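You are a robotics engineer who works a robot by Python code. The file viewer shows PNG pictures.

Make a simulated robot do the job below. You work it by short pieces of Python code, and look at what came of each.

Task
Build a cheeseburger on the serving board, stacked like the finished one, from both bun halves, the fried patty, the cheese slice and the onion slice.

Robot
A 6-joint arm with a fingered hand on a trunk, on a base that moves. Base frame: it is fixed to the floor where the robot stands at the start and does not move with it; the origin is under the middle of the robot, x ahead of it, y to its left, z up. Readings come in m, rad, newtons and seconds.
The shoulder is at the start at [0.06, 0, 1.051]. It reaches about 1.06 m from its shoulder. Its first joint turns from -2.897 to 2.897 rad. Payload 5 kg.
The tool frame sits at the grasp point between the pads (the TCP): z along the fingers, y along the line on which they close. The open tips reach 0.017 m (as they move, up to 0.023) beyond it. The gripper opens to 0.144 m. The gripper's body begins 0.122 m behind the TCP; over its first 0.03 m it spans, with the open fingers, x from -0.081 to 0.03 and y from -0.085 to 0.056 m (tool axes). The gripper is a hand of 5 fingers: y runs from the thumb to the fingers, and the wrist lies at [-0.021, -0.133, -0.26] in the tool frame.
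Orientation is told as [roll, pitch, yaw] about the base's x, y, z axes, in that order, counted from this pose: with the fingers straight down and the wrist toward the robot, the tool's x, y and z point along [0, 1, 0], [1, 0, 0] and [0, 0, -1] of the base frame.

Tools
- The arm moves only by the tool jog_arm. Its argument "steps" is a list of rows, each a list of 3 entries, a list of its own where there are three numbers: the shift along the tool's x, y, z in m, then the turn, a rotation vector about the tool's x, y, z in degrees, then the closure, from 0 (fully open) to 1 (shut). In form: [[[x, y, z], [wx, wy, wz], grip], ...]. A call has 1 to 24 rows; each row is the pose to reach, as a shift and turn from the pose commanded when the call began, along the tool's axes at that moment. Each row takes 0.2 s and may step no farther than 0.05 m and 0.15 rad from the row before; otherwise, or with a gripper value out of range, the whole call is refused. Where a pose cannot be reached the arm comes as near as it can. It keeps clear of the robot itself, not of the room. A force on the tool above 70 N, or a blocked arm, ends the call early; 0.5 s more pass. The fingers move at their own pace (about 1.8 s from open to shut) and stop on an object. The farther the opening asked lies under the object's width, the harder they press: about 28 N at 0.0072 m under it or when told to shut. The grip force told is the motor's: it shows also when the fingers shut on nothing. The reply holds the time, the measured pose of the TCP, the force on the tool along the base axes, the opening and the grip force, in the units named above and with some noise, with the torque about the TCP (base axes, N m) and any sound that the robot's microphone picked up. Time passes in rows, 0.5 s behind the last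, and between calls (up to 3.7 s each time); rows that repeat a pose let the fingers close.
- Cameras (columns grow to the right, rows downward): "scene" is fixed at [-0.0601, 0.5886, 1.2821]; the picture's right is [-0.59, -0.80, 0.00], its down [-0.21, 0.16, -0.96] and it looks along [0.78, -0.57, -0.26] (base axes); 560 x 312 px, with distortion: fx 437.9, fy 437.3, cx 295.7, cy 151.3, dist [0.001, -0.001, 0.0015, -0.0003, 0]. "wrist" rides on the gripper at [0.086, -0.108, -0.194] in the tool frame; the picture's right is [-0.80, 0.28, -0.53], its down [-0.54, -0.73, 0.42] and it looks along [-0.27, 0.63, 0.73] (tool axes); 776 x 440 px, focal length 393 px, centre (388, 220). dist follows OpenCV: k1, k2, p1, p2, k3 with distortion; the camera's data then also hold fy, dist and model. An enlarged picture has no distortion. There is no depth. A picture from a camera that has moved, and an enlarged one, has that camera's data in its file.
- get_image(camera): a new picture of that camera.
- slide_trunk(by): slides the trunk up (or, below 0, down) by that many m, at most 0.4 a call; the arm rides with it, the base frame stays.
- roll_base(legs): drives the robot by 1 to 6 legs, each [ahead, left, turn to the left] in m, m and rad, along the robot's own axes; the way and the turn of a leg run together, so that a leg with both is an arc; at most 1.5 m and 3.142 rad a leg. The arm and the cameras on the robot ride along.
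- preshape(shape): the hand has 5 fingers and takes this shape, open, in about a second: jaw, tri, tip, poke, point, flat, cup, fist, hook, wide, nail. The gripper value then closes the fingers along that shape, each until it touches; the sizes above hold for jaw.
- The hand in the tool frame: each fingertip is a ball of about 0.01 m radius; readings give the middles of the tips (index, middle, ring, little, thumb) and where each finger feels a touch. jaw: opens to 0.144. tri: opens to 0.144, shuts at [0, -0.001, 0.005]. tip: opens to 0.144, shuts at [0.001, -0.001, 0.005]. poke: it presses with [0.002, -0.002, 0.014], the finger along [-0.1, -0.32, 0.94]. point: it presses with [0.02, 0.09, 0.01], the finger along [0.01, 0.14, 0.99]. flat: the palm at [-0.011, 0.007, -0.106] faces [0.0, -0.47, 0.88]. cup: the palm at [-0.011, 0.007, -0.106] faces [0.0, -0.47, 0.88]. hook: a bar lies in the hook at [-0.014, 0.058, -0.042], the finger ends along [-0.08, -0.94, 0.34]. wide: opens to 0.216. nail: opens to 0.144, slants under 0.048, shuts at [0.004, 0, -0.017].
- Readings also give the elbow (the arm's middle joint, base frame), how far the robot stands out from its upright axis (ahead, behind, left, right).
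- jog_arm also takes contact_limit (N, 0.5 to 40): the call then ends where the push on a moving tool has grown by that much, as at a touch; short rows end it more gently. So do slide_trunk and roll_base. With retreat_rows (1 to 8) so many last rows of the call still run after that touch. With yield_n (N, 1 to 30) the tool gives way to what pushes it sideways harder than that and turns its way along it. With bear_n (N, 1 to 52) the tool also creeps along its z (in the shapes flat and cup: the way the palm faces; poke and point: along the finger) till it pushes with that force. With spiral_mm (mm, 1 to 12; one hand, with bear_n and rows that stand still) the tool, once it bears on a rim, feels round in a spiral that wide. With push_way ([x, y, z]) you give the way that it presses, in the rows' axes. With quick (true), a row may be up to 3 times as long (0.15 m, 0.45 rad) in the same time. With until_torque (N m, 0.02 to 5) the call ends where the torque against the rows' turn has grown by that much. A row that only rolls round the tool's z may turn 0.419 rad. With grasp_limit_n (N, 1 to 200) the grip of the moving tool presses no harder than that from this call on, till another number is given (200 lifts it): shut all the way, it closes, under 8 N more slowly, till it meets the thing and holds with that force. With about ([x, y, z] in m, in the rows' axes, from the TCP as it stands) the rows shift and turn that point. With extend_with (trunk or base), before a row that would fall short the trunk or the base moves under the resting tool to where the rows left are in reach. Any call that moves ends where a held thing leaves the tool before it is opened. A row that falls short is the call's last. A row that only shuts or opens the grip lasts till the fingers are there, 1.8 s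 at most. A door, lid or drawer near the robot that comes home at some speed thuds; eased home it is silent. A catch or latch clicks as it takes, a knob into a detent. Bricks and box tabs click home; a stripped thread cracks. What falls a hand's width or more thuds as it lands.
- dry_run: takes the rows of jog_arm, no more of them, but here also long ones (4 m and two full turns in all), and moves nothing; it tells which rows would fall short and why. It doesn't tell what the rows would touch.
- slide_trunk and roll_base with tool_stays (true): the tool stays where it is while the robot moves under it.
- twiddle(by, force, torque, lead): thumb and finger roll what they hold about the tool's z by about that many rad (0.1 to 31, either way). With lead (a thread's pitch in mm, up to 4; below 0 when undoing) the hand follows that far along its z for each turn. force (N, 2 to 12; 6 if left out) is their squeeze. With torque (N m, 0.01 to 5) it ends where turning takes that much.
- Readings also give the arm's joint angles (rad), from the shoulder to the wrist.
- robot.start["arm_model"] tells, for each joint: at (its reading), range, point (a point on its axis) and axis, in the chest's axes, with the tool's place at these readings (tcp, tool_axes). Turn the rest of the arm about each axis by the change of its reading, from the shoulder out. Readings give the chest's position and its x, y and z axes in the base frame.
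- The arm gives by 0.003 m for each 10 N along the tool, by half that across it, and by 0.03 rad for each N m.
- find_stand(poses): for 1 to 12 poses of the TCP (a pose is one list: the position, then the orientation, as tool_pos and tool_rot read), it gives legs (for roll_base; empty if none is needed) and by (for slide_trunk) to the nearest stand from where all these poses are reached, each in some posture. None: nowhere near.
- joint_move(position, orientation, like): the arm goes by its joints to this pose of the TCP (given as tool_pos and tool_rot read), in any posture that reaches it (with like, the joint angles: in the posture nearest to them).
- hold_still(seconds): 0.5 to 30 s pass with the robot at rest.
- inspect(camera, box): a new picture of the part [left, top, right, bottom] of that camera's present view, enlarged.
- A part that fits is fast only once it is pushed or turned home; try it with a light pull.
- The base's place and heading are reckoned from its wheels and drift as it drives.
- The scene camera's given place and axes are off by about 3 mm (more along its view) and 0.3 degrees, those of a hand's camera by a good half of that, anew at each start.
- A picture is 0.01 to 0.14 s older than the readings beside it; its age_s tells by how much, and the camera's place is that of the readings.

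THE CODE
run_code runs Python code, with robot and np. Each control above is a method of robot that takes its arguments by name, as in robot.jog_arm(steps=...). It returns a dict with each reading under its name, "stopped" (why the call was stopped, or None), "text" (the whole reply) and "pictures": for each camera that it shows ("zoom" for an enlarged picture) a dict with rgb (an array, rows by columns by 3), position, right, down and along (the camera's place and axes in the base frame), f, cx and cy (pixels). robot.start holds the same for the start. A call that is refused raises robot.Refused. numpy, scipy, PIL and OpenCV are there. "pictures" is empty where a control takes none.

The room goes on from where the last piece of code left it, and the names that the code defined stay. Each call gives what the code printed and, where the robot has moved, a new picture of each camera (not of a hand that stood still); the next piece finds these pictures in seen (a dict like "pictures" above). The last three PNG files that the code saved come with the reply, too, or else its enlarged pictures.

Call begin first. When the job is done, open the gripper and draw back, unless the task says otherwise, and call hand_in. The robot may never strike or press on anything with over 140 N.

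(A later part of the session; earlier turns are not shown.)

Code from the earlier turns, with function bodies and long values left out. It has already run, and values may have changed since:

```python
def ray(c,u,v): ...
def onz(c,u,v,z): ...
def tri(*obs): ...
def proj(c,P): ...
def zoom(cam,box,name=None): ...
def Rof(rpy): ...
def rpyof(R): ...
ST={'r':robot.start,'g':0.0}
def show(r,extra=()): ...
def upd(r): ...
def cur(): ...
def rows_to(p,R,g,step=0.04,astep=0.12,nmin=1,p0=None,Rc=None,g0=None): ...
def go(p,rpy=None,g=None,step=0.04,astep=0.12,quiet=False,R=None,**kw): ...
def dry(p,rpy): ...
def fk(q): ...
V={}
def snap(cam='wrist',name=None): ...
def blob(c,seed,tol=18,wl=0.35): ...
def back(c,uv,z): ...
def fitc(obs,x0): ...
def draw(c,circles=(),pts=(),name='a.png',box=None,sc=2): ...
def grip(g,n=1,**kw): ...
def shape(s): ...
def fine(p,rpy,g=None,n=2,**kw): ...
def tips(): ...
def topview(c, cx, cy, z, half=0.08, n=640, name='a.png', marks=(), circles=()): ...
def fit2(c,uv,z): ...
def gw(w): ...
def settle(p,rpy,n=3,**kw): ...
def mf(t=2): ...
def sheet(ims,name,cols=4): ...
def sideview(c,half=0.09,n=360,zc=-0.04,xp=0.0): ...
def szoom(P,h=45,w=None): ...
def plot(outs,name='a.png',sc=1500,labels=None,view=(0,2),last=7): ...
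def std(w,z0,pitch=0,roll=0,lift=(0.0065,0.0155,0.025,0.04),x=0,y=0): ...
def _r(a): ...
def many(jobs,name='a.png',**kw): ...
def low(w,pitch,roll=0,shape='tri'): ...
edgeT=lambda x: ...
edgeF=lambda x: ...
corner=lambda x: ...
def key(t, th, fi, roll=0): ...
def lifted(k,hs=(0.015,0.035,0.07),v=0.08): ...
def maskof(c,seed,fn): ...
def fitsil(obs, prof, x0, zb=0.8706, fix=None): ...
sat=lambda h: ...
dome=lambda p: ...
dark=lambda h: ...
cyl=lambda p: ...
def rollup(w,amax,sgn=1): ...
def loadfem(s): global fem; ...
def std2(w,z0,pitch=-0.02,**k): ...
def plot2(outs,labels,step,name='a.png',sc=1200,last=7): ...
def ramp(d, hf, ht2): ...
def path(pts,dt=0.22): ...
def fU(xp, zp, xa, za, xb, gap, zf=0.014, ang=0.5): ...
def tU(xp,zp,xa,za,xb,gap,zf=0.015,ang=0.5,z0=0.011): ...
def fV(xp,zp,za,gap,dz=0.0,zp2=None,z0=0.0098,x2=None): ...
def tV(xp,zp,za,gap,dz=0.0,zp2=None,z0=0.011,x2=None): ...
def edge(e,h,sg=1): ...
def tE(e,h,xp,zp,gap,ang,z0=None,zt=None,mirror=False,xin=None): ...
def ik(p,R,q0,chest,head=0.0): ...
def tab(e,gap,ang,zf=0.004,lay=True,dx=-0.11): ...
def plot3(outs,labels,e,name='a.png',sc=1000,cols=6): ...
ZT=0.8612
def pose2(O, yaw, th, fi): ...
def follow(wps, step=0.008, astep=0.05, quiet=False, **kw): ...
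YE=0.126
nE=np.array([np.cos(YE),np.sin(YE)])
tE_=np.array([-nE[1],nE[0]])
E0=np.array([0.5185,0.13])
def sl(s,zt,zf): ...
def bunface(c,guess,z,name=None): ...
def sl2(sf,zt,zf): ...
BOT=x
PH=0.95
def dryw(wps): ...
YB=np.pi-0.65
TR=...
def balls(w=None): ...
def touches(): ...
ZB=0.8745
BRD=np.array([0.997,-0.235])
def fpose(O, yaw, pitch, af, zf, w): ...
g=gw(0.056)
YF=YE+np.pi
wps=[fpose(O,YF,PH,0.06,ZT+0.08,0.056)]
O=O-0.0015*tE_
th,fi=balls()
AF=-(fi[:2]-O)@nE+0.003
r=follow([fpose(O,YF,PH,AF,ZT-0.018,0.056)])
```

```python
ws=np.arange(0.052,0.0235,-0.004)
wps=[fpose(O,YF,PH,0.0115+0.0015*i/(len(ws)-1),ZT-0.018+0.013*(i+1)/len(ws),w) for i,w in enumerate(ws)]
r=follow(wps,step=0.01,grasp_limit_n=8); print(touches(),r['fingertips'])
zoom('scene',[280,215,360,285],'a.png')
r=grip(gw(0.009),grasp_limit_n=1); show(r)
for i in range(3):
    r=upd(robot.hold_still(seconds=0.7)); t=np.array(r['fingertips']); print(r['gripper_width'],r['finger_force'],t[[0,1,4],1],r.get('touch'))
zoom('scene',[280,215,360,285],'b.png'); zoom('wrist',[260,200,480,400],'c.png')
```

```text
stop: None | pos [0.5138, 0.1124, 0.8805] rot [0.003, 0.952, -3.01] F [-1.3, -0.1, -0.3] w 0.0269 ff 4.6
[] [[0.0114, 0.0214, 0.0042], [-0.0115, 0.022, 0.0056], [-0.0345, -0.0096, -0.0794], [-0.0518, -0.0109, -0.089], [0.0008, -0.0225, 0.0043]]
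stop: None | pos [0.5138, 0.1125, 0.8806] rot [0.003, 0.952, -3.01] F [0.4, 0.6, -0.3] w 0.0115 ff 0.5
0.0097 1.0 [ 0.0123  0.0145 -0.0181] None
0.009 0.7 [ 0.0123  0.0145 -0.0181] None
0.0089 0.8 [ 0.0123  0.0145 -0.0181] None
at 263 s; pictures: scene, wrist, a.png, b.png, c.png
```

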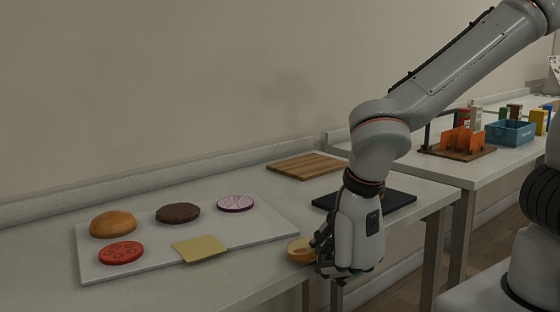

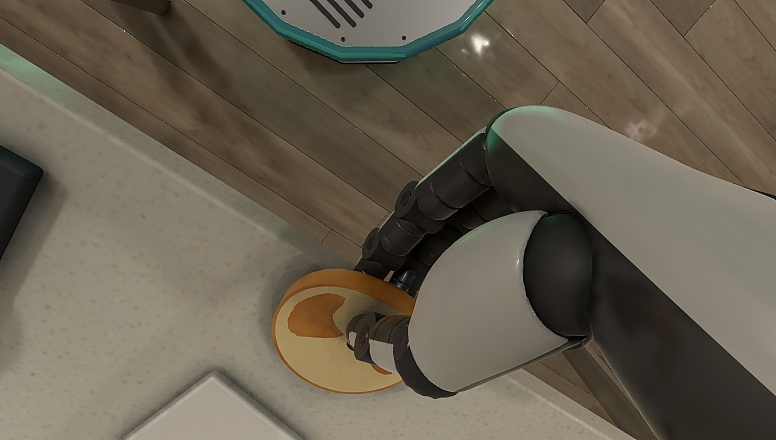

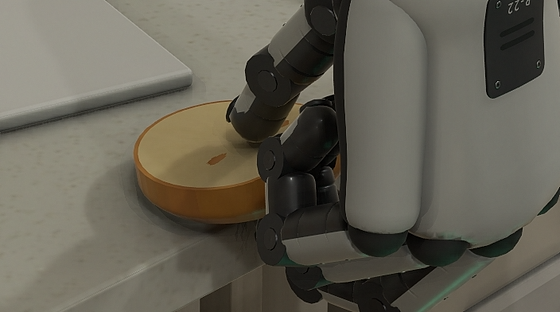

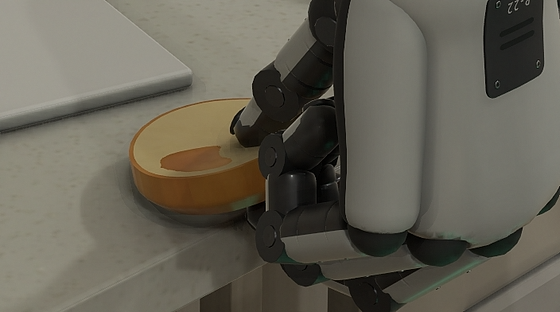

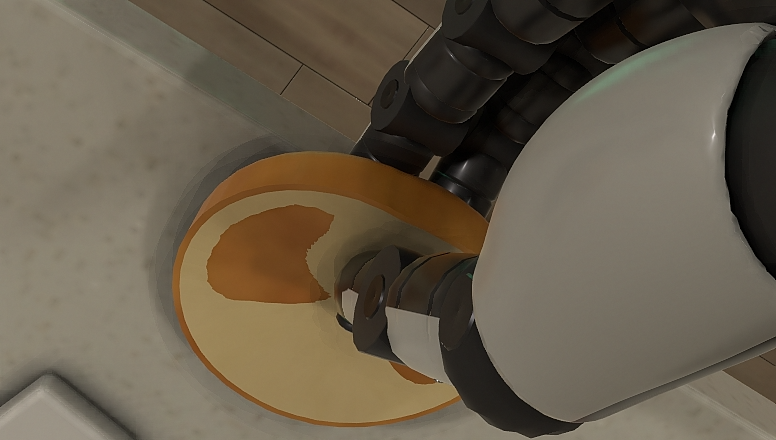

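```python
p,R=cur(); g=ST['g']; n3=np.r_[nE,0]
r=follow([(p+[0,0,0.022]+0.003*n3,R,g),(p+[0,0,0.034]+0.025*n3,R,g)],step=0.003)
zoom('scene',[265,195,355,275],'a.png'); zoom('wrist',[230,200,480,420],'b.png')
```

```text
stop: None | pos [0.5402, 0.1141, 0.9146] rot [0.002, 0.95, -3.016] F [0.5, -0.1, -0.3] w 0.009 ff 0.7
at 267 s; pictures: scene, wrist, a.png, b.png
```

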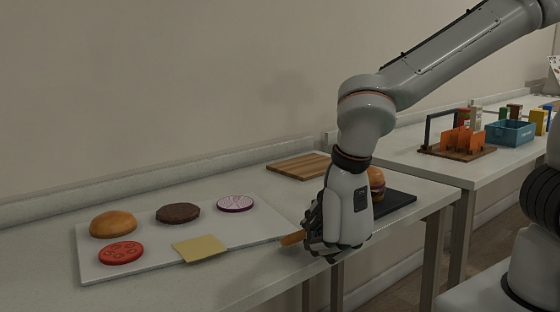

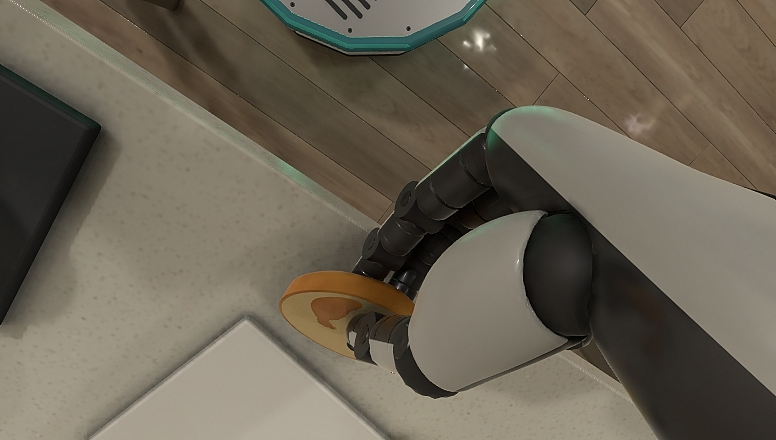

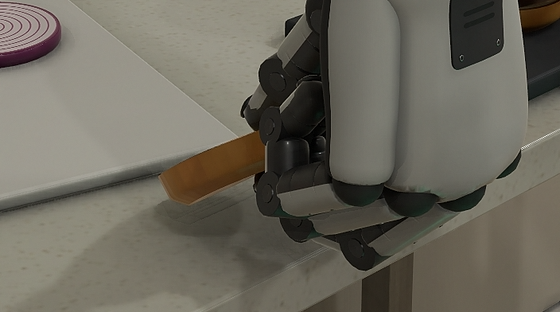

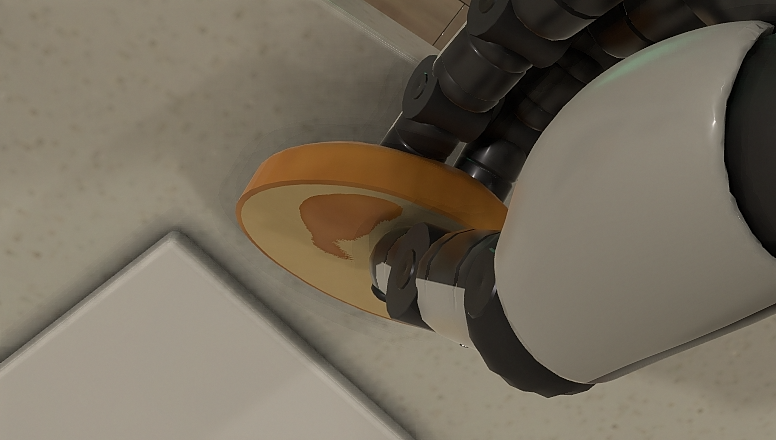

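```python
p,R=cur()
r=follow([(p+[0,0,0.03]+0.025*n3,R,g),(p+[0,0,0.06]+0.05*n3,R,g)],step=0.004)
r=upd(robot.hold_still(seconds=1)); show(r)
zoom('scene',[245,170,345,260],'a.png'); zoom('wrist',[230,200,480,420],'b.png')
```

```text
stop: None | pos [0.589, 0.1195, 0.9732] rot [0.001, 0.949, -3.019] F [0.2, 0.2, 0.1] w 0.009 ff 1.3
stop: None | pos [0.589, 0.1192, 0.9735] rot [0.002, 0.951, -3.018] F [0.0, 0.1, -0.5] w 0.009 ff 0.8
at 272 s; pictures: scene, wrist, a.png, b.png
```

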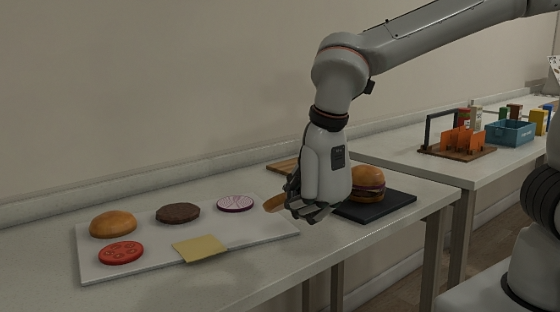

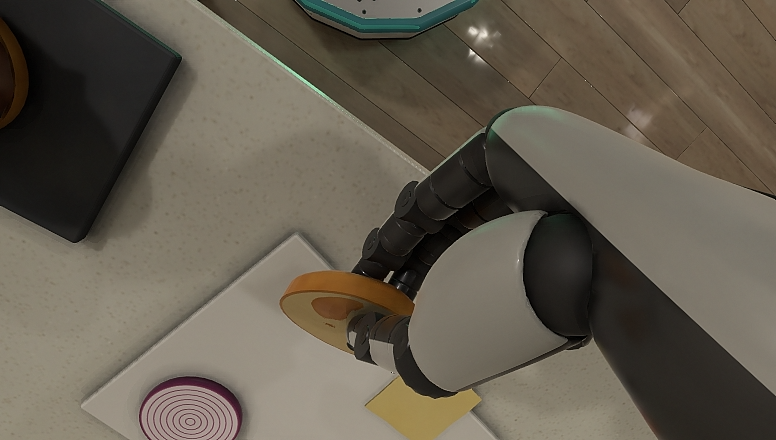

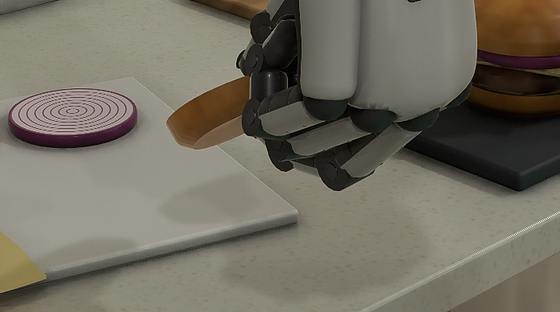

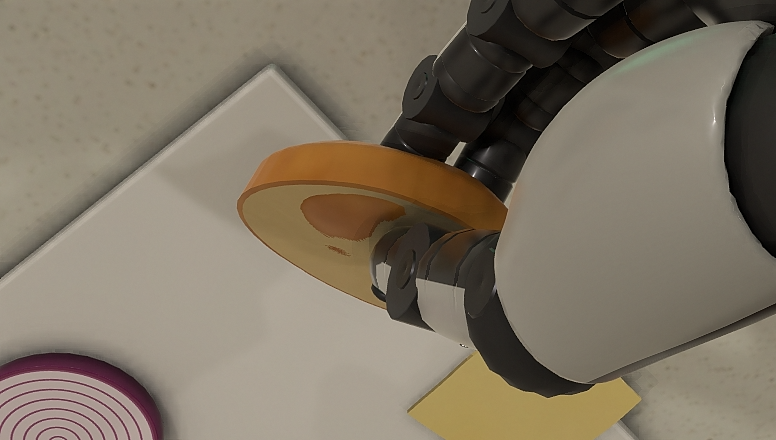

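```python
wps=[(np.array([0.68,0.08,1.0]),TR[0][1],g),(TR[1][0],TR[1][1],g),fpose(BRD,YB,PH,0.026,ZB+0.10,0.009)]
r=follow(wps,step=0.014,astep=0.05)
r=follow([fpose(BRD,YB,PH,0.026,ZB+0.04,0.009)],step=0.006,contact_limit=3)
zoom('scene',[255,120,355,195],'a.png')
```

```text
stop: None | pos [0.9796, -0.2175, 0.9882] rot [0.006, 0.953, 2.502] F [-0.2, -0.6, -0.3] w 0.0089 ff 0.3
stop: None | pos [0.9764, -0.2197, 0.9295] rot [0.0, 0.947, 2.495] F [-0.1, 0.5, 0.0] w 0.0089 ff 0.7
at 285 s; pictures: scene, wrist, a.png
```

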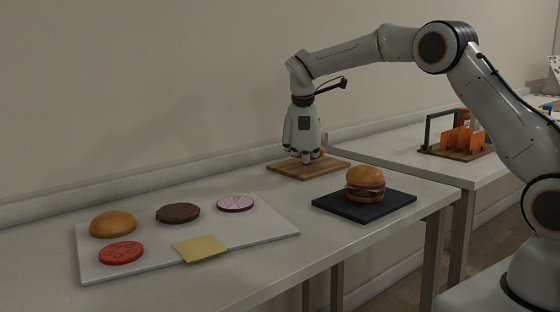

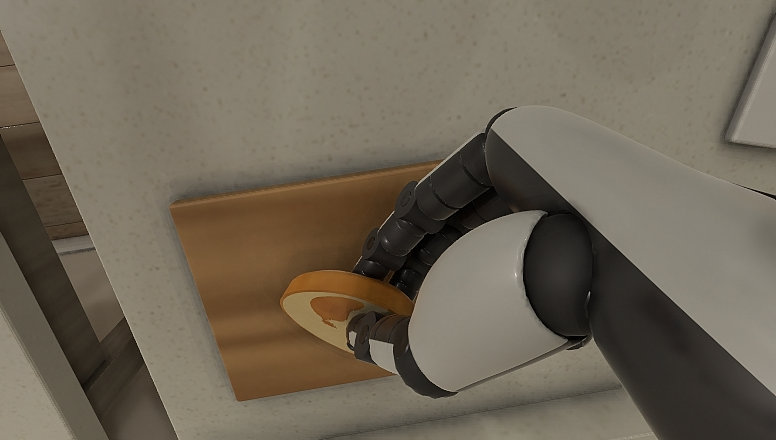

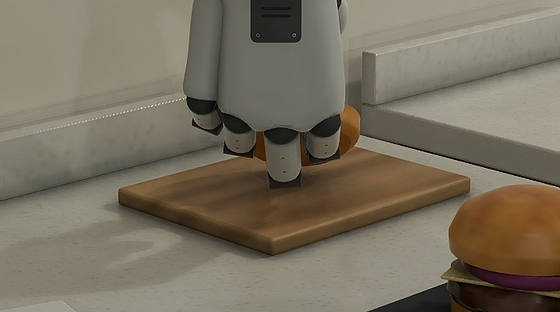

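```python
def wp(O,yaw,th,fi):
    p,R,w=pose2(O,yaw,th,fi); return (p,R,gw(w))
r=follow([fpose(BRD,YB,PH,0.027,ZB+0.022,0.009)],step=0.003,contact_limit=3); print(touches())
zoom('wrist',[230,200,480,420],'a.png')
seq=[((0.010,0.0445),(0.030,0.019)),((0.007,0.040),(0.033,0.016)),((0.004,0.036),(0.037,0.014)),((0.003,0.033),(0.042,0.013)),((0.002,0.031),(0.048,0.0125)),((0.002,0.0305),(0.054,0.0125)),((0.002,0.0305),(0.060,0.0125)),((0.002,0.0305),(0.066,0.0125))]
wps=[wp(BRD,YB,(a[0],ZB+a[1]),(b[0],ZB+b[1])) for a,b in seq]
print([(round(0.144*(1-w[2]),4),round(rpyof(w[1])[1],2)) for w in wps])
if dryw(wps):
    r=follow(wps,step=0.01,astep=0.06,contact_limit=5,grasp_limit_n=8); print(touches(),r['joint angles'])
zoom('wrist',[230,200,480,420],'b.png'); zoom('scene',[255,120,355,195],'c.png')
```

```text
stop: None | pos [0.9767, -0.2195, 0.9122] rot [0.001, 0.945, 2.485] F [0.5, -0.2, -0.6] w 0.0089 ff 0.3
[]
[(np.float64(0.0128), np.float64(0.81)), (np.float64(0.0158), np.float64(0.66)), (np.float64(0.02), np.float64(0.51)), (np.float64(0.0242), np.float64(0.41)), (np.float64(0.03), np.float64(0.32)), (np.float64(0.0354), np.float64(0.28)), (np.float64(0.0412), np.float64(0.25)), (np.float64(0.0469), np.float64(0.23))]
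would fall short: row 3, 4, 5, 6, 7, 8 (row 3: joint 6 at its end (1 is at the shoulder); short by 0.002 m and 0.14 rad; no clear posture reaches the last pose from here; it does with the base 0.1 m ahead and 0.0 to the left and the trunk moved by 0.15; it does with the tool turned by [-0.314, -0.419, 0.0] rad about the base axes; with extend_with the robot looks for a place from which the rows are in reach)
at 287 s; pictures: scene, wrist, a.png, b.png, c.png
```

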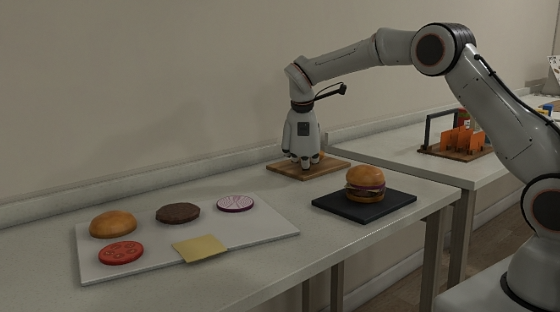

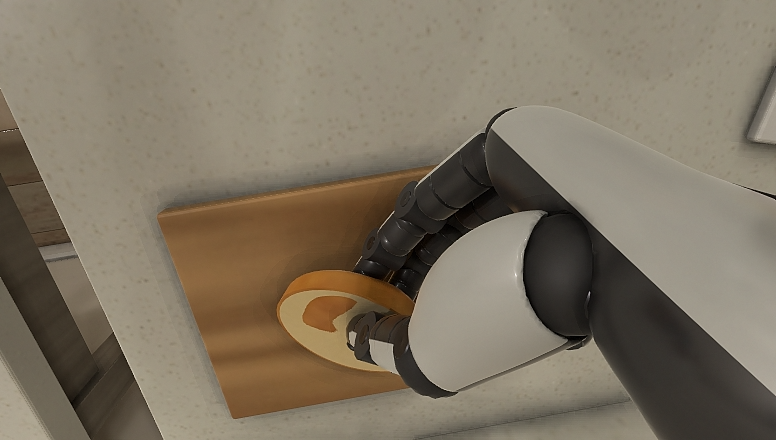

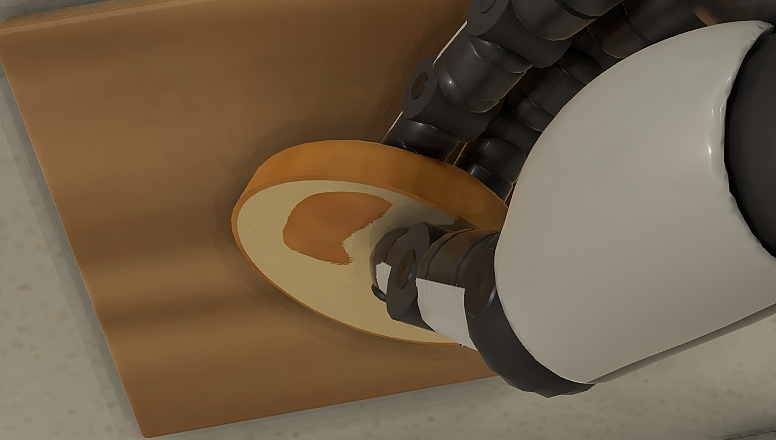

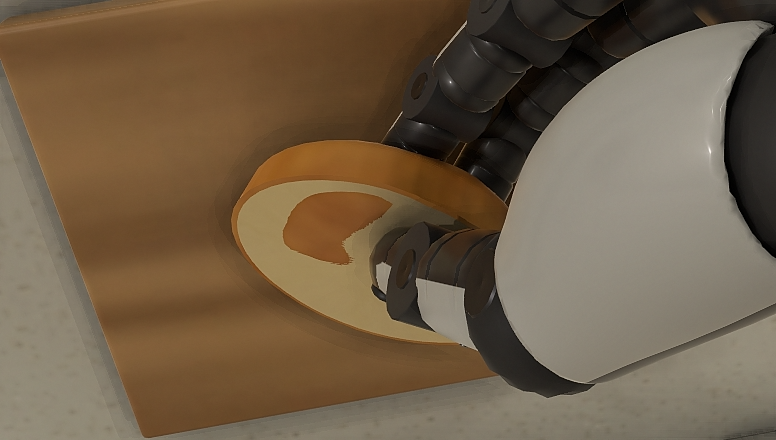

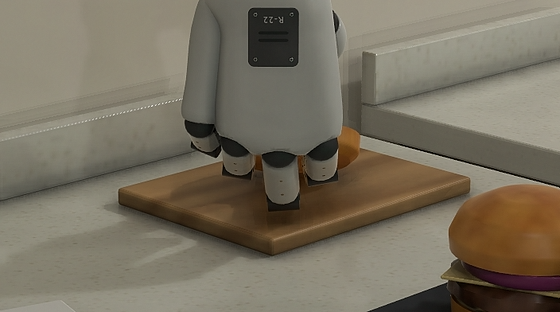

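```python
wps=[fpose(BRD,YB,0.85,0.029,ZB+0.019,0.014),fpose(BRD,YB,0.76,0.033,ZB+0.0165,0.019),fpose(BRD,YB,0.76,0.037,ZB+0.0165,0.026),fpose(BRD,YB,0.76,0.041,ZB+0.016,0.034),fpose(BRD,YB,0.76,0.075,ZB+0.016,0.034)]
if dryw(wps):
    r=follow(wps,step=0.006,astep=0.06,contact_limit=5,grasp_limit_n=8); print(touches(),r['joint angles'])
zoom('wrist',[200,200,480,440],'b.png'); zoom('scene',[255,120,355,195],'c.png')
```

```text
every row is in reach
stop: None | pos [0.948, -0.1982, 0.9143] rot [-0.002, 0.763, 2.49] F [0.3, 0.5, 0.0] w 0.0321 ff 0.1
[] [-0.099, 0.707, 0.0, 1.08, -0.52, 1.503, -2.808]
at 290 s; pictures: scene, wrist, b.png, c.png
```

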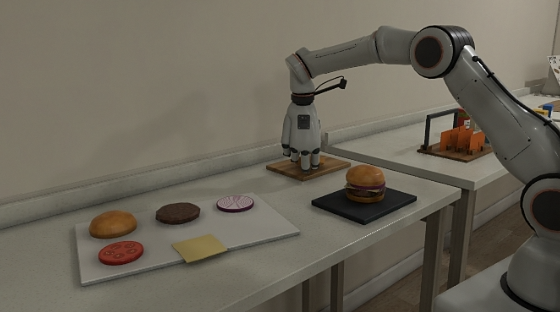

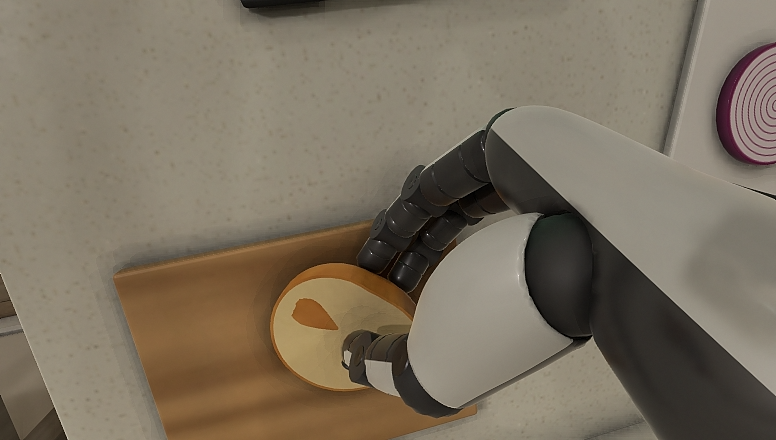

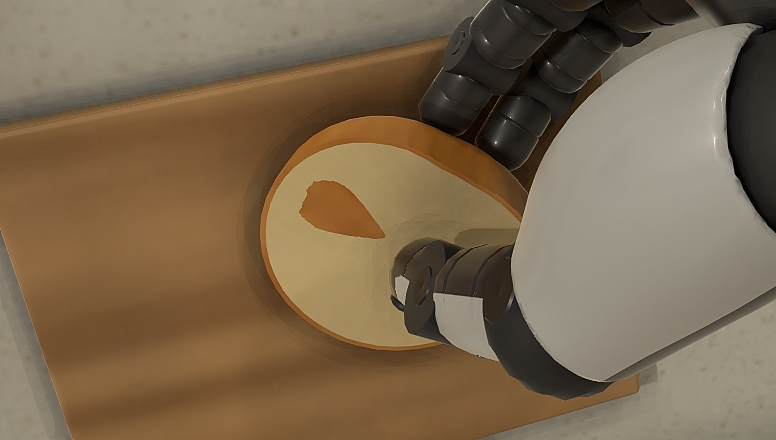

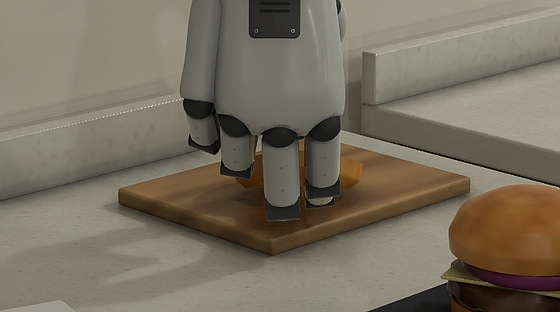

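```python
wps=[fpose(BRD,YB,0.76,0.046,ZB+0.016,0.042)]
r=follow(wps,step=0.005,contact_limit=5)
zoom('wrist',[200,200,480,440],'a.png')
wps=[fpose(BRD,YB,0.76,0.050,ZB+0.026,0.046),fpose(BRD,YB,0.76,0.056,ZB+0.036,0.05)]
r=follow(wps,step=0.004)
zoom('wrist',[200,200,480,440],'b.png'); zoom('scene',[255,120,355,195],'c.png')
```

```text
stop: None | pos [0.9728, -0.2171, 0.9157] rot [-0.003, 0.761, 2.488] F [-0.5, 0.0, 1.0] w 0.0403 ff 0.0
stop: None | pos [0.9689, -0.2139, 0.9394] rot [-0.003, 0.761, 2.488] F [-0.3, 0.2, 0.0] w 0.0489 ff 0.0
at 294 s; pictures: scene, wrist, a.png, b.png, c.png
```

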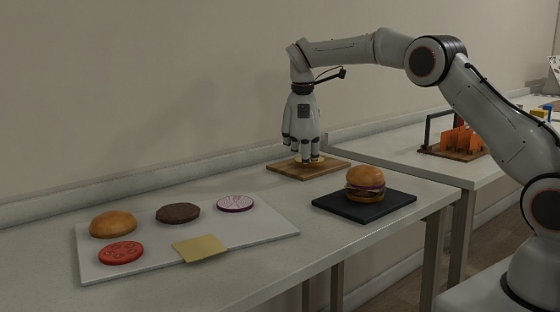

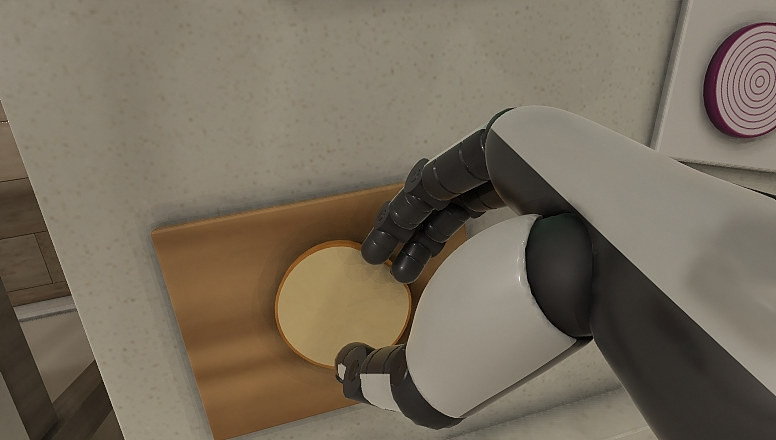

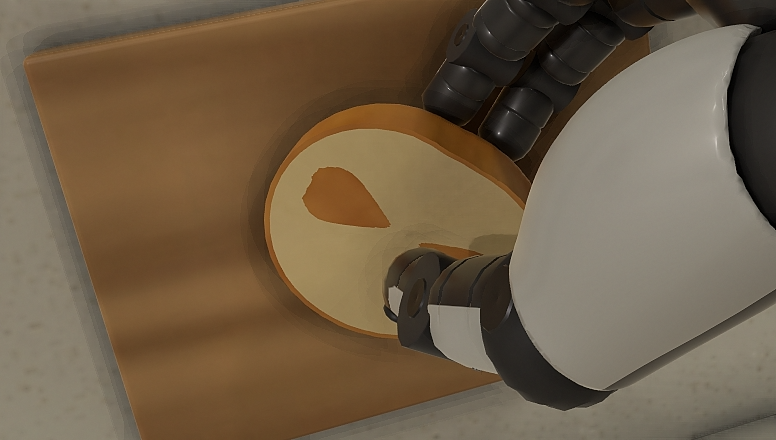

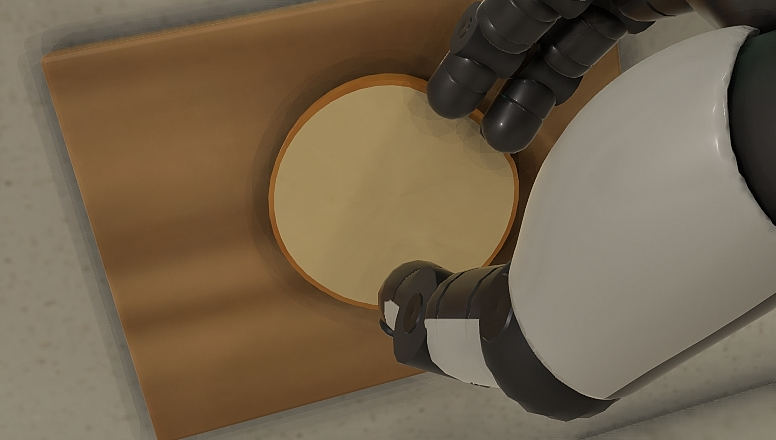

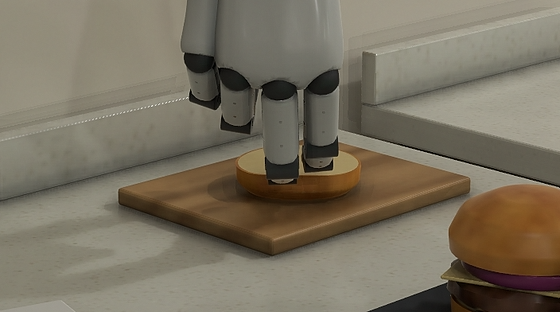

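```python
p,R=cur(); g=gw(0.12)
wps=[(np.array([0.95,-0.2,1.03]),R,ST['g']),(np.array([0.80,-0.05,1.08]),Rof([0,0.8,2.4]),g),(np.array([0.76,0.0,1.08]),Rof([0,0.35,1.4]),g),(np.array([0.8,-0.1,1.08]),Rof([0,0,0.3]),g)]
if dryw(wps): r=follow(wps,step=0.03,astep=0.12)
r=upd(robot.roll_base(legs=[[0.01,0.18,0]])); show(r,['robot x, y, heading','chest position'])
r=fine([0.93,-0.29,1.02],[0,0,-0.25]); V['b4']=snap(); print(r['joint angles'])
x1=bunface(V['b4'],BRD,ZB+0.0215,'a.png'); print(x1)
r=fine([0.97,-0.27,0.97],[0,0,-0.45]); V['b5']=snap(); print(r['joint angles'])
x2=bunface(V['b5'],BRD,ZB+0.0215); print(x2)
zoom('scene',[270,135,350,190],'b.png')
```

```text
every row is in reach
stop: None | pos [0.7995, -0.1002, 1.0816] rot [0.002, 0.005, 0.305] F [0.2, -0.2, 0.4] w 0.1217 ff 0.2
stop: None | pos [0.8105, 0.0754, 1.082] rot [-0.001, 0.007, 0.305] F [-0.1, 0.2, 0.0] w 0.1217 ff 0.0
   robot x, y, heading [0.1741, -0.024, 0.001]
   chest position [0.1795, -0.0207, 1.0028]
stop: None | pos [0.93, -0.2905, 1.0205] rot [0.0, -0.003, -0.255] F [-0.5, 0.4, 1.3] w 0.1217 ff 0.1
[0.431, 0.487, 0.0, 1.218, -0.098, 0.932, -0.492]
[ 0.9901 -0.2288]
stop: None | pos [0.9698, -0.2689, 0.9711] rot [-0.002, -0.005, -0.446] F [-0.5, -0.6, -0.5] w 0.1217 ff 0.1
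[0.335, 0.581, 0.0, 1.196, -0.325, 0.84, -0.052]
[ 0.9915 -0.2304]
at 307 s; pictures: scene, wrist, a.png, b.png
```

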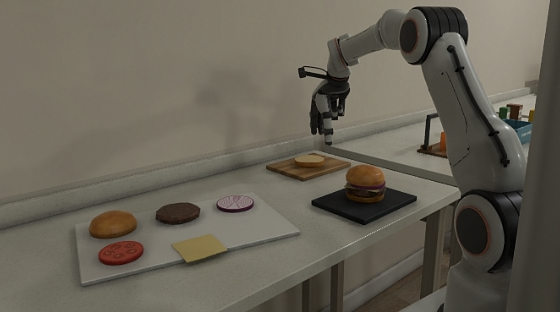

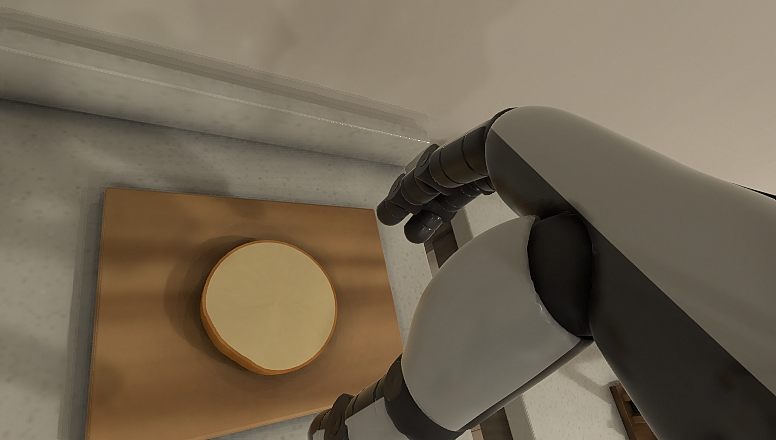

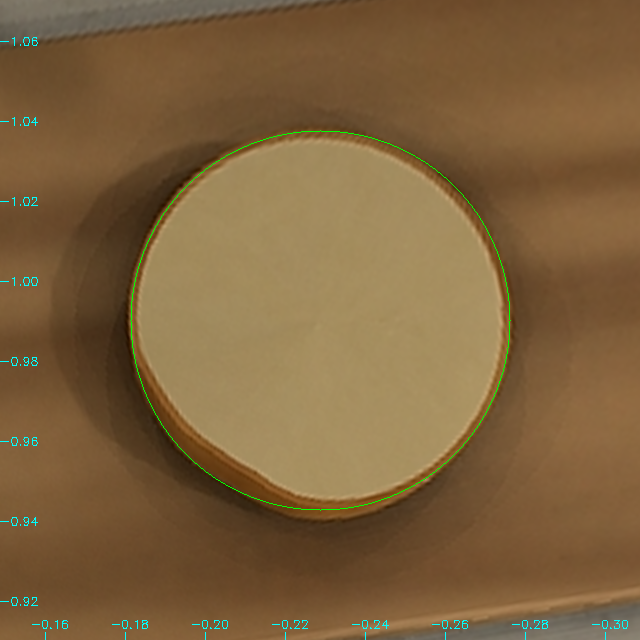

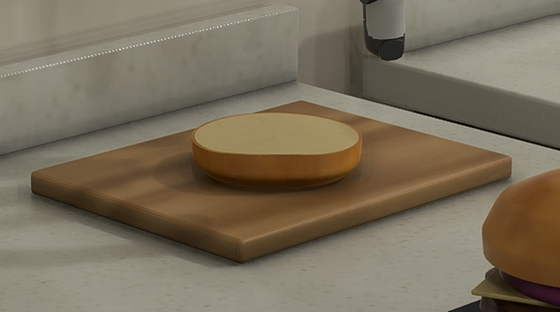

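```python
STK=(x1+x2)/2
r=go([0.88,-0.1,1.05],[0,0,-0.1],g=gw(0.125))
r=fine([0.80,0.17,1.0],[0,0,0.2]); V['p1']=snap(name='b.png')
r=fine([0.85,0.25,0.95],[0,0,0.35]); V['p2']=snap()
ob=[(V[k],maskof(V[k],proj(V[k],[0.856,0.26,0.885]),dark),0) for k in ['p1']]
xp,e=fitsil(ob,lambda p:cyl([p[0],0.016]),[0.856,0.26,0.049]); print(xp,e)
a=topview(V['p1'],xp[0],xp[1],0.880,circles=[(xp[0],xp[1],0.05)],n=500,name=None); b=topview(V['p2'],xp[0],xp[1],0.880,circles=[(xp[0],xp[1],0.05)],n=500,name=None)
sheet([a,b],'a.png',2)
```

```text
stop: None | pos [0.8801, -0.1005, 1.048] rot [-0.008, 0.002, -0.109] F [0.1, 0.7, -1.1] w 0.1264 ff 0.0
stop: None | pos [0.8014, 0.1701, 0.9997] rot [-0.001, 0.006, 0.209] F [0.1, -0.5, 0.2] w 0.1264 ff 0.0
stop: None | pos [0.8494, 0.2499, 0.9502] rot [-0.001, -0.001, 0.351] F [-0.4, 0.7, -1.0] w 0.1264 ff 0.1
[0.8577 0.2599 0.0506 0.     0.    ] 0.0006708193417081158
at 313 s; pictures: scene, wrist, b.png, a.png
```

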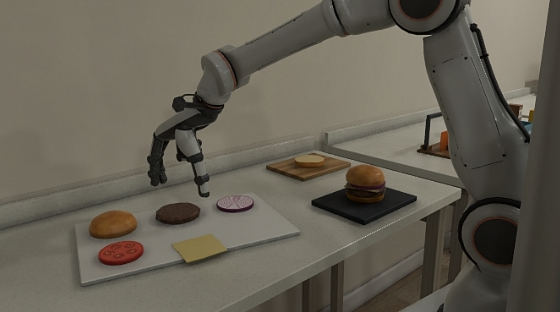

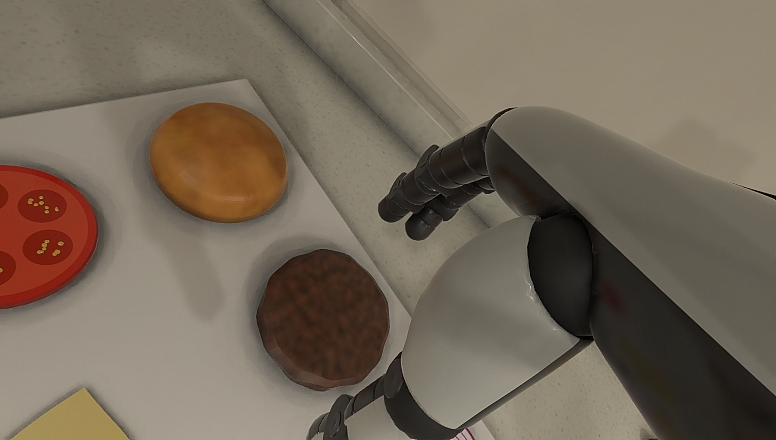

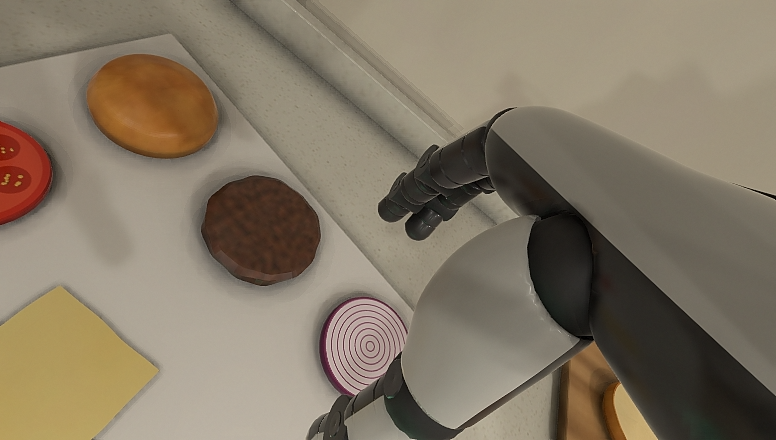

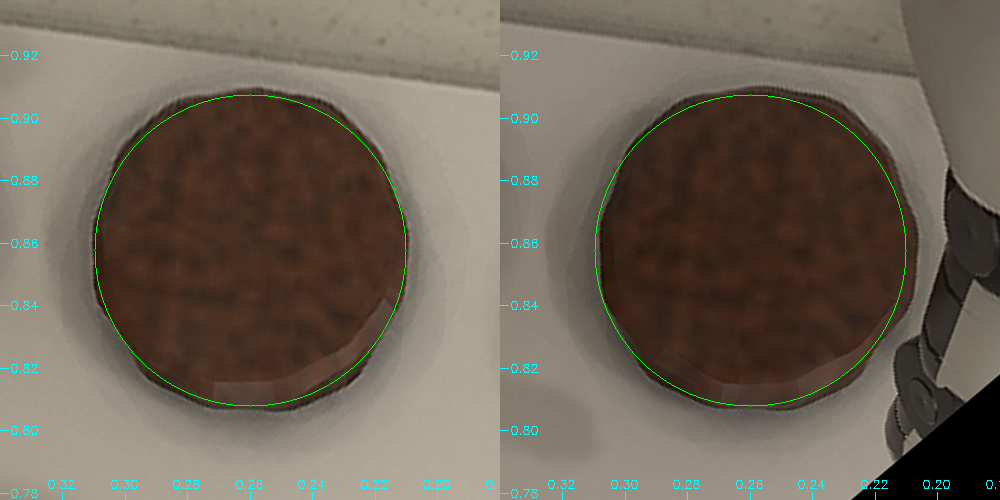

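```python
PAT=np.array([0.858,0.2592]); Y=0.55
r=fine([*PAT,0.905],[0,-0.018,Y],g=gw(0.12),step=0.015)
r=go([*PAT,0.884],[0,-0.018,Y],step=0.002,contact_limit=2.5); print(touches())
p,R=cur()
r=go([*PAT,p[2]+0.001],[0,-0.018,Y])
r=grip(gw(0.106))
r=grip(gw(0.090),grasp_limit_n=3); show(r)
for i in range(3):
    r=upd(robot.hold_still(seconds=0.6)); t=np.array(r['fingertips']); print(r['gripper_width'],r['finger_force'],t[[0,1,4],1],r.get('touch'))
zoom('scene',[135,175,225,240],'a.png'); zoom('wrist',[260,190,480,420],'b.png')
```

```text
stop: None | pos [0.8599, 0.2586, 0.905] rot [0.01, -0.017, 0.545] F [0.2, -0.3, -0.2] w 0.1192 ff 0.1
stop: stopped in row 11: the force on the tool changed by as much as was asked; the commanded pose now lies on the row's line, as far along as the tool got | pos [0.8582, 0.2591, 0.8876] rot [0.001, -0.02, 0.546] F [-1.3, -0.4, 0.4] w 0.1193 ff 0.1
[]
stop: None | pos [0.8572, 0.2595, 0.8872] rot [-0.008, -0.019, 0.555] F [-0.6, -0.2, 0.1] w 0.1194 ff 0.1
stop: None | pos [0.8576, 0.2595, 0.8872] rot [-0.008, -0.019, 0.555] F [0.1, 0.1, 0.8] w 0.0952 ff 2.9
0.0943 2.7 [ 0.0554  0.0558 -0.0612] [None, None, None, None, [0.0053, -0.0684, 0.0154]]
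0.0938 3.0 [ 0.0554  0.057  -0.0598] None
0.0938 3.2 [ 0.0554  0.057  -0.0598] None
at 323 s; pictures: scene, wrist, a.png, b.png
```

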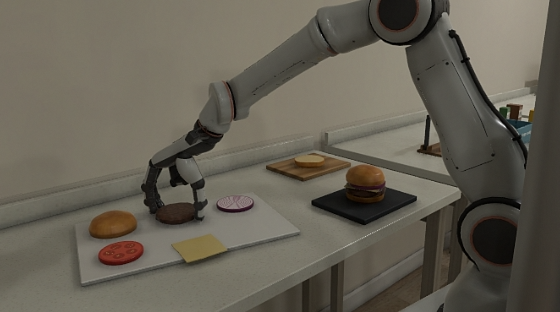

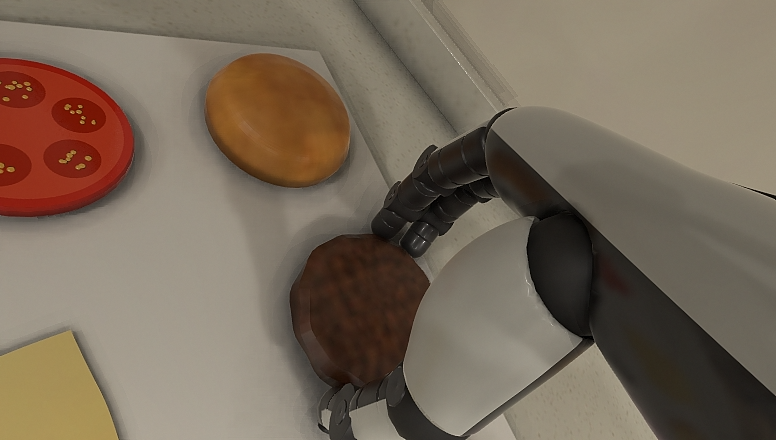

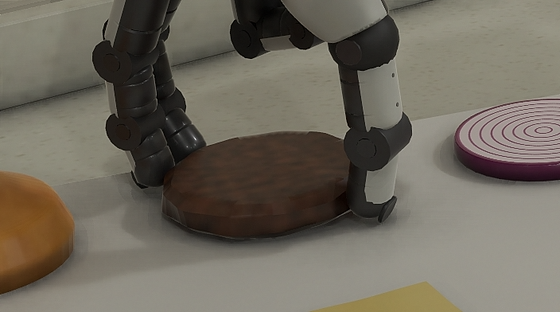

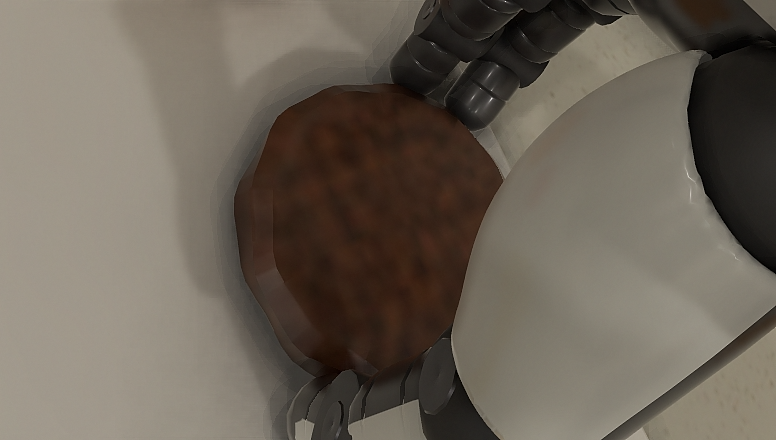

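```python
r=grip(gw(0.080),grasp_limit_n=4); show(r)
p,R=cur(); g=ST['g']
r=follow([(p+[0,0,0.016],R,g)],step=0.003); print(mf(1.5),ST['r']['gripper_width'],ST['r']['finger_force'],ST['r']['fingertips'])
zoom('scene',[135,170,225,235],'a.png'); zoom('wrist',[260,190,480,420],'b.png')
```

```text
stop: None | pos [0.8577, 0.2595, 0.8872] rot [-0.008, -0.019, 0.555] F [0.3, 0.1, 1.1] w 0.0919 ff 3.5
stop: None | pos [0.858, 0.2602, 0.9025] rot [-0.008, -0.019, 0.555] F [-0.4, -0.5, -1.2] w 0.0905 ff 3.8
[ 0.3  -0.05 -1.03] 0.0903 3.9 [[0.0137, 0.0546, 0.0064], [-0.012, 0.0544, 0.0068], [-0.0362, -0.0082, -0.0878], [-0.0513, -0.0087, -0.0956], [0.0001, -0.0598, 0.0042]]
at 327 s; pictures: scene, wrist, a.png, b.png
```

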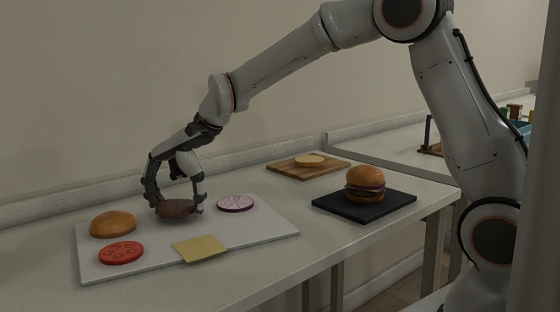

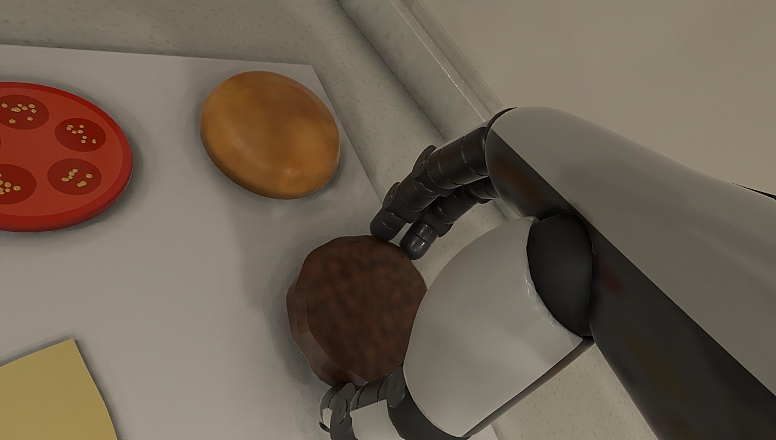

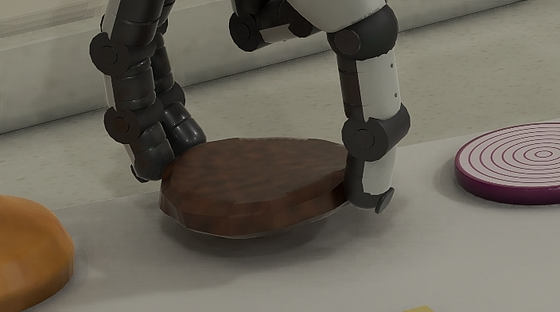

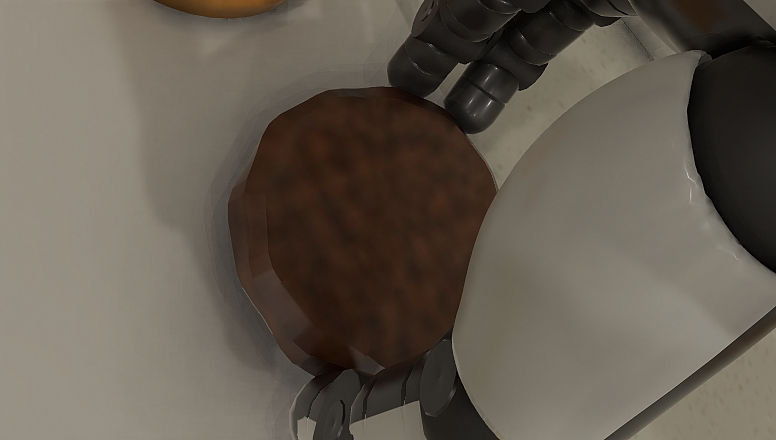

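```python
YS=-0.25
def place_pose(xy,off,z,yaw,pitch=-0.019,roll=0.0):
    R=Rof([roll,pitch,yaw]); o=R@np.array([off[0],off[1],0]); return (np.array([xy[0]-o[0],xy[1]-o[1],z]),R,ST['g'])
off=[0.0005,-0.003]
p,R=cur()
wps=[(np.array([0.865,0.24,0.945]),R,g),(np.array([0.93,-0.02,0.95]),Rof([0,-0.019,0.1]),g),place_pose(STK,off,0.94,YS)]
r=follow(wps,step=0.012,astep=0.04)
r=follow([place_pose(STK,off,0.925,YS)],step=0.005); print(r['fingertips'])
c=snap(); V['pp']=c; p,R=cur(); pc=p+R@np.array([off[0],off[1],0.0085])
draw(c,[(pc[0],pc[1],pc[2]+0.004,0.05),(*STK,ZB+0.0215,0.0475)],name='b.png',box=[200,170,500,420],sc=3)
zoom('scene',[270,125,350,185],'a.png')
```

```text
stop: stopped in row 3: the held thing left the tool; the commanded pose is now the measured one | pos [0.8615, 0.2515, 0.9197] rot [-0.008, -0.019, 0.555] F [-0.4, 0.3, 0.7] w 0.0746 ff 4.0
stop: None | pos [0.9927, -0.2327, 0.9252] rot [0.008, -0.024, -0.249] F [-0.2, -0.1, 0.5] w 0.0794 ff 0.1
[[0.0114, 0.0502, 0.0056], [-0.0118, 0.0501, 0.0042], [-0.0352, -0.0104, -0.0783], [-0.0511, -0.0104, -0.0881], [-0.0003, -0.0504, 0.0035]]
at 352 s; pictures: scene, wrist, b.png, a.png
```

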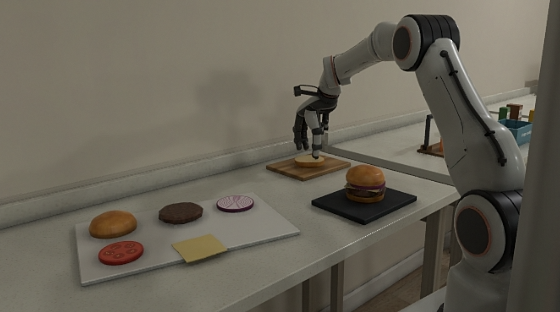

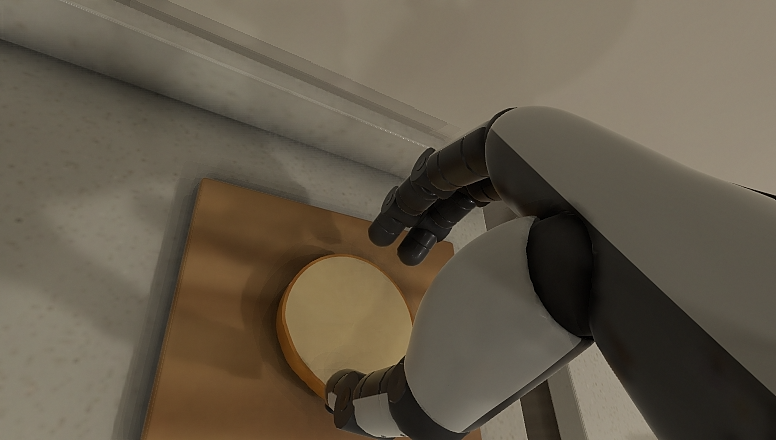

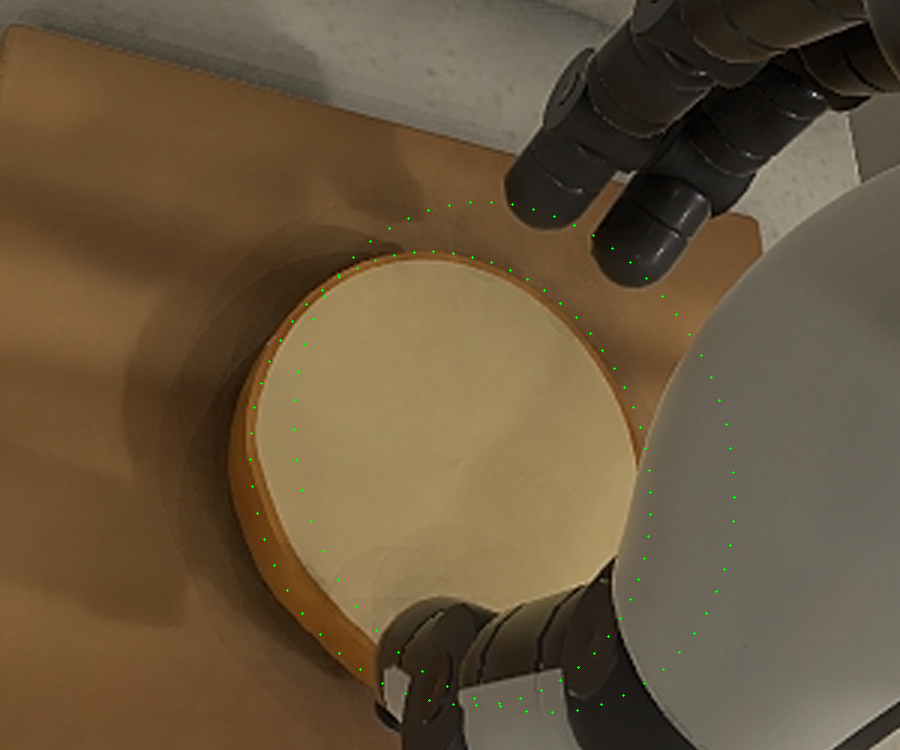

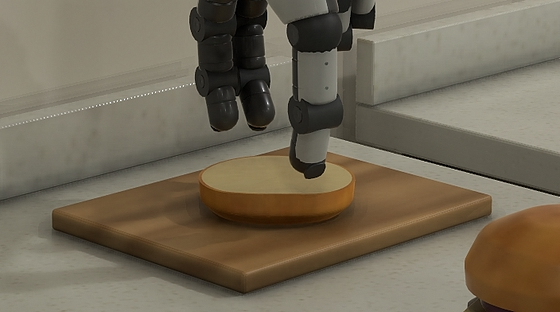

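```python
r=go([0.97,-0.22,1.0],[0,0,-0.2],g=gw(0.125),grasp_limit_n=10)
r=go([0.88,-0.0,1.02],[0,0,0.0])
r=fine([0.80,0.17,1.0],[0,0,0.2]); V['p3']=snap()
ob=[(V[k],maskof(V[k],proj(V[k],[0.856,0.255,0.885]),dark),0) for k in ['p3']]
xp,e=fitsil(ob,lambda p:cyl([p[0],0.016]),[0.856,0.255,0.049]); print(xp,e)
a=topview(V['p3'],xp[0],xp[1],0.880,circles=[(xp[0],xp[1],0.05)],n=600,name='a.png')
zoom('scene',[150,193,210,232],'b.png')
zoom('wrist',[200,170,350,310],'c.png')
```

```text
stop: None | pos [0.9717, -0.2184, 1.0001] rot [0.0, 0.003, -0.203] F [0.1, -0.2, -0.1] w 0.1236 ff 0.0
stop: None | pos [0.878, -0.0003, 1.0192] rot [-0.002, 0.003, 0.002] F [0.4, 0.0, 0.5] w 0.1236 ff 0.1
stop: None | pos [0.8004, 0.17, 1.0004] rot [0.005, 0.0, 0.199] F [-0.4, 0.0, -0.7] w 0.1236 ff 0.1
[0.8563 0.2536 0.0509 0.     0.    ] 0.0006495498883887152
at 357 s; pictures: scene, wrist, a.png, b.png, c.png
```

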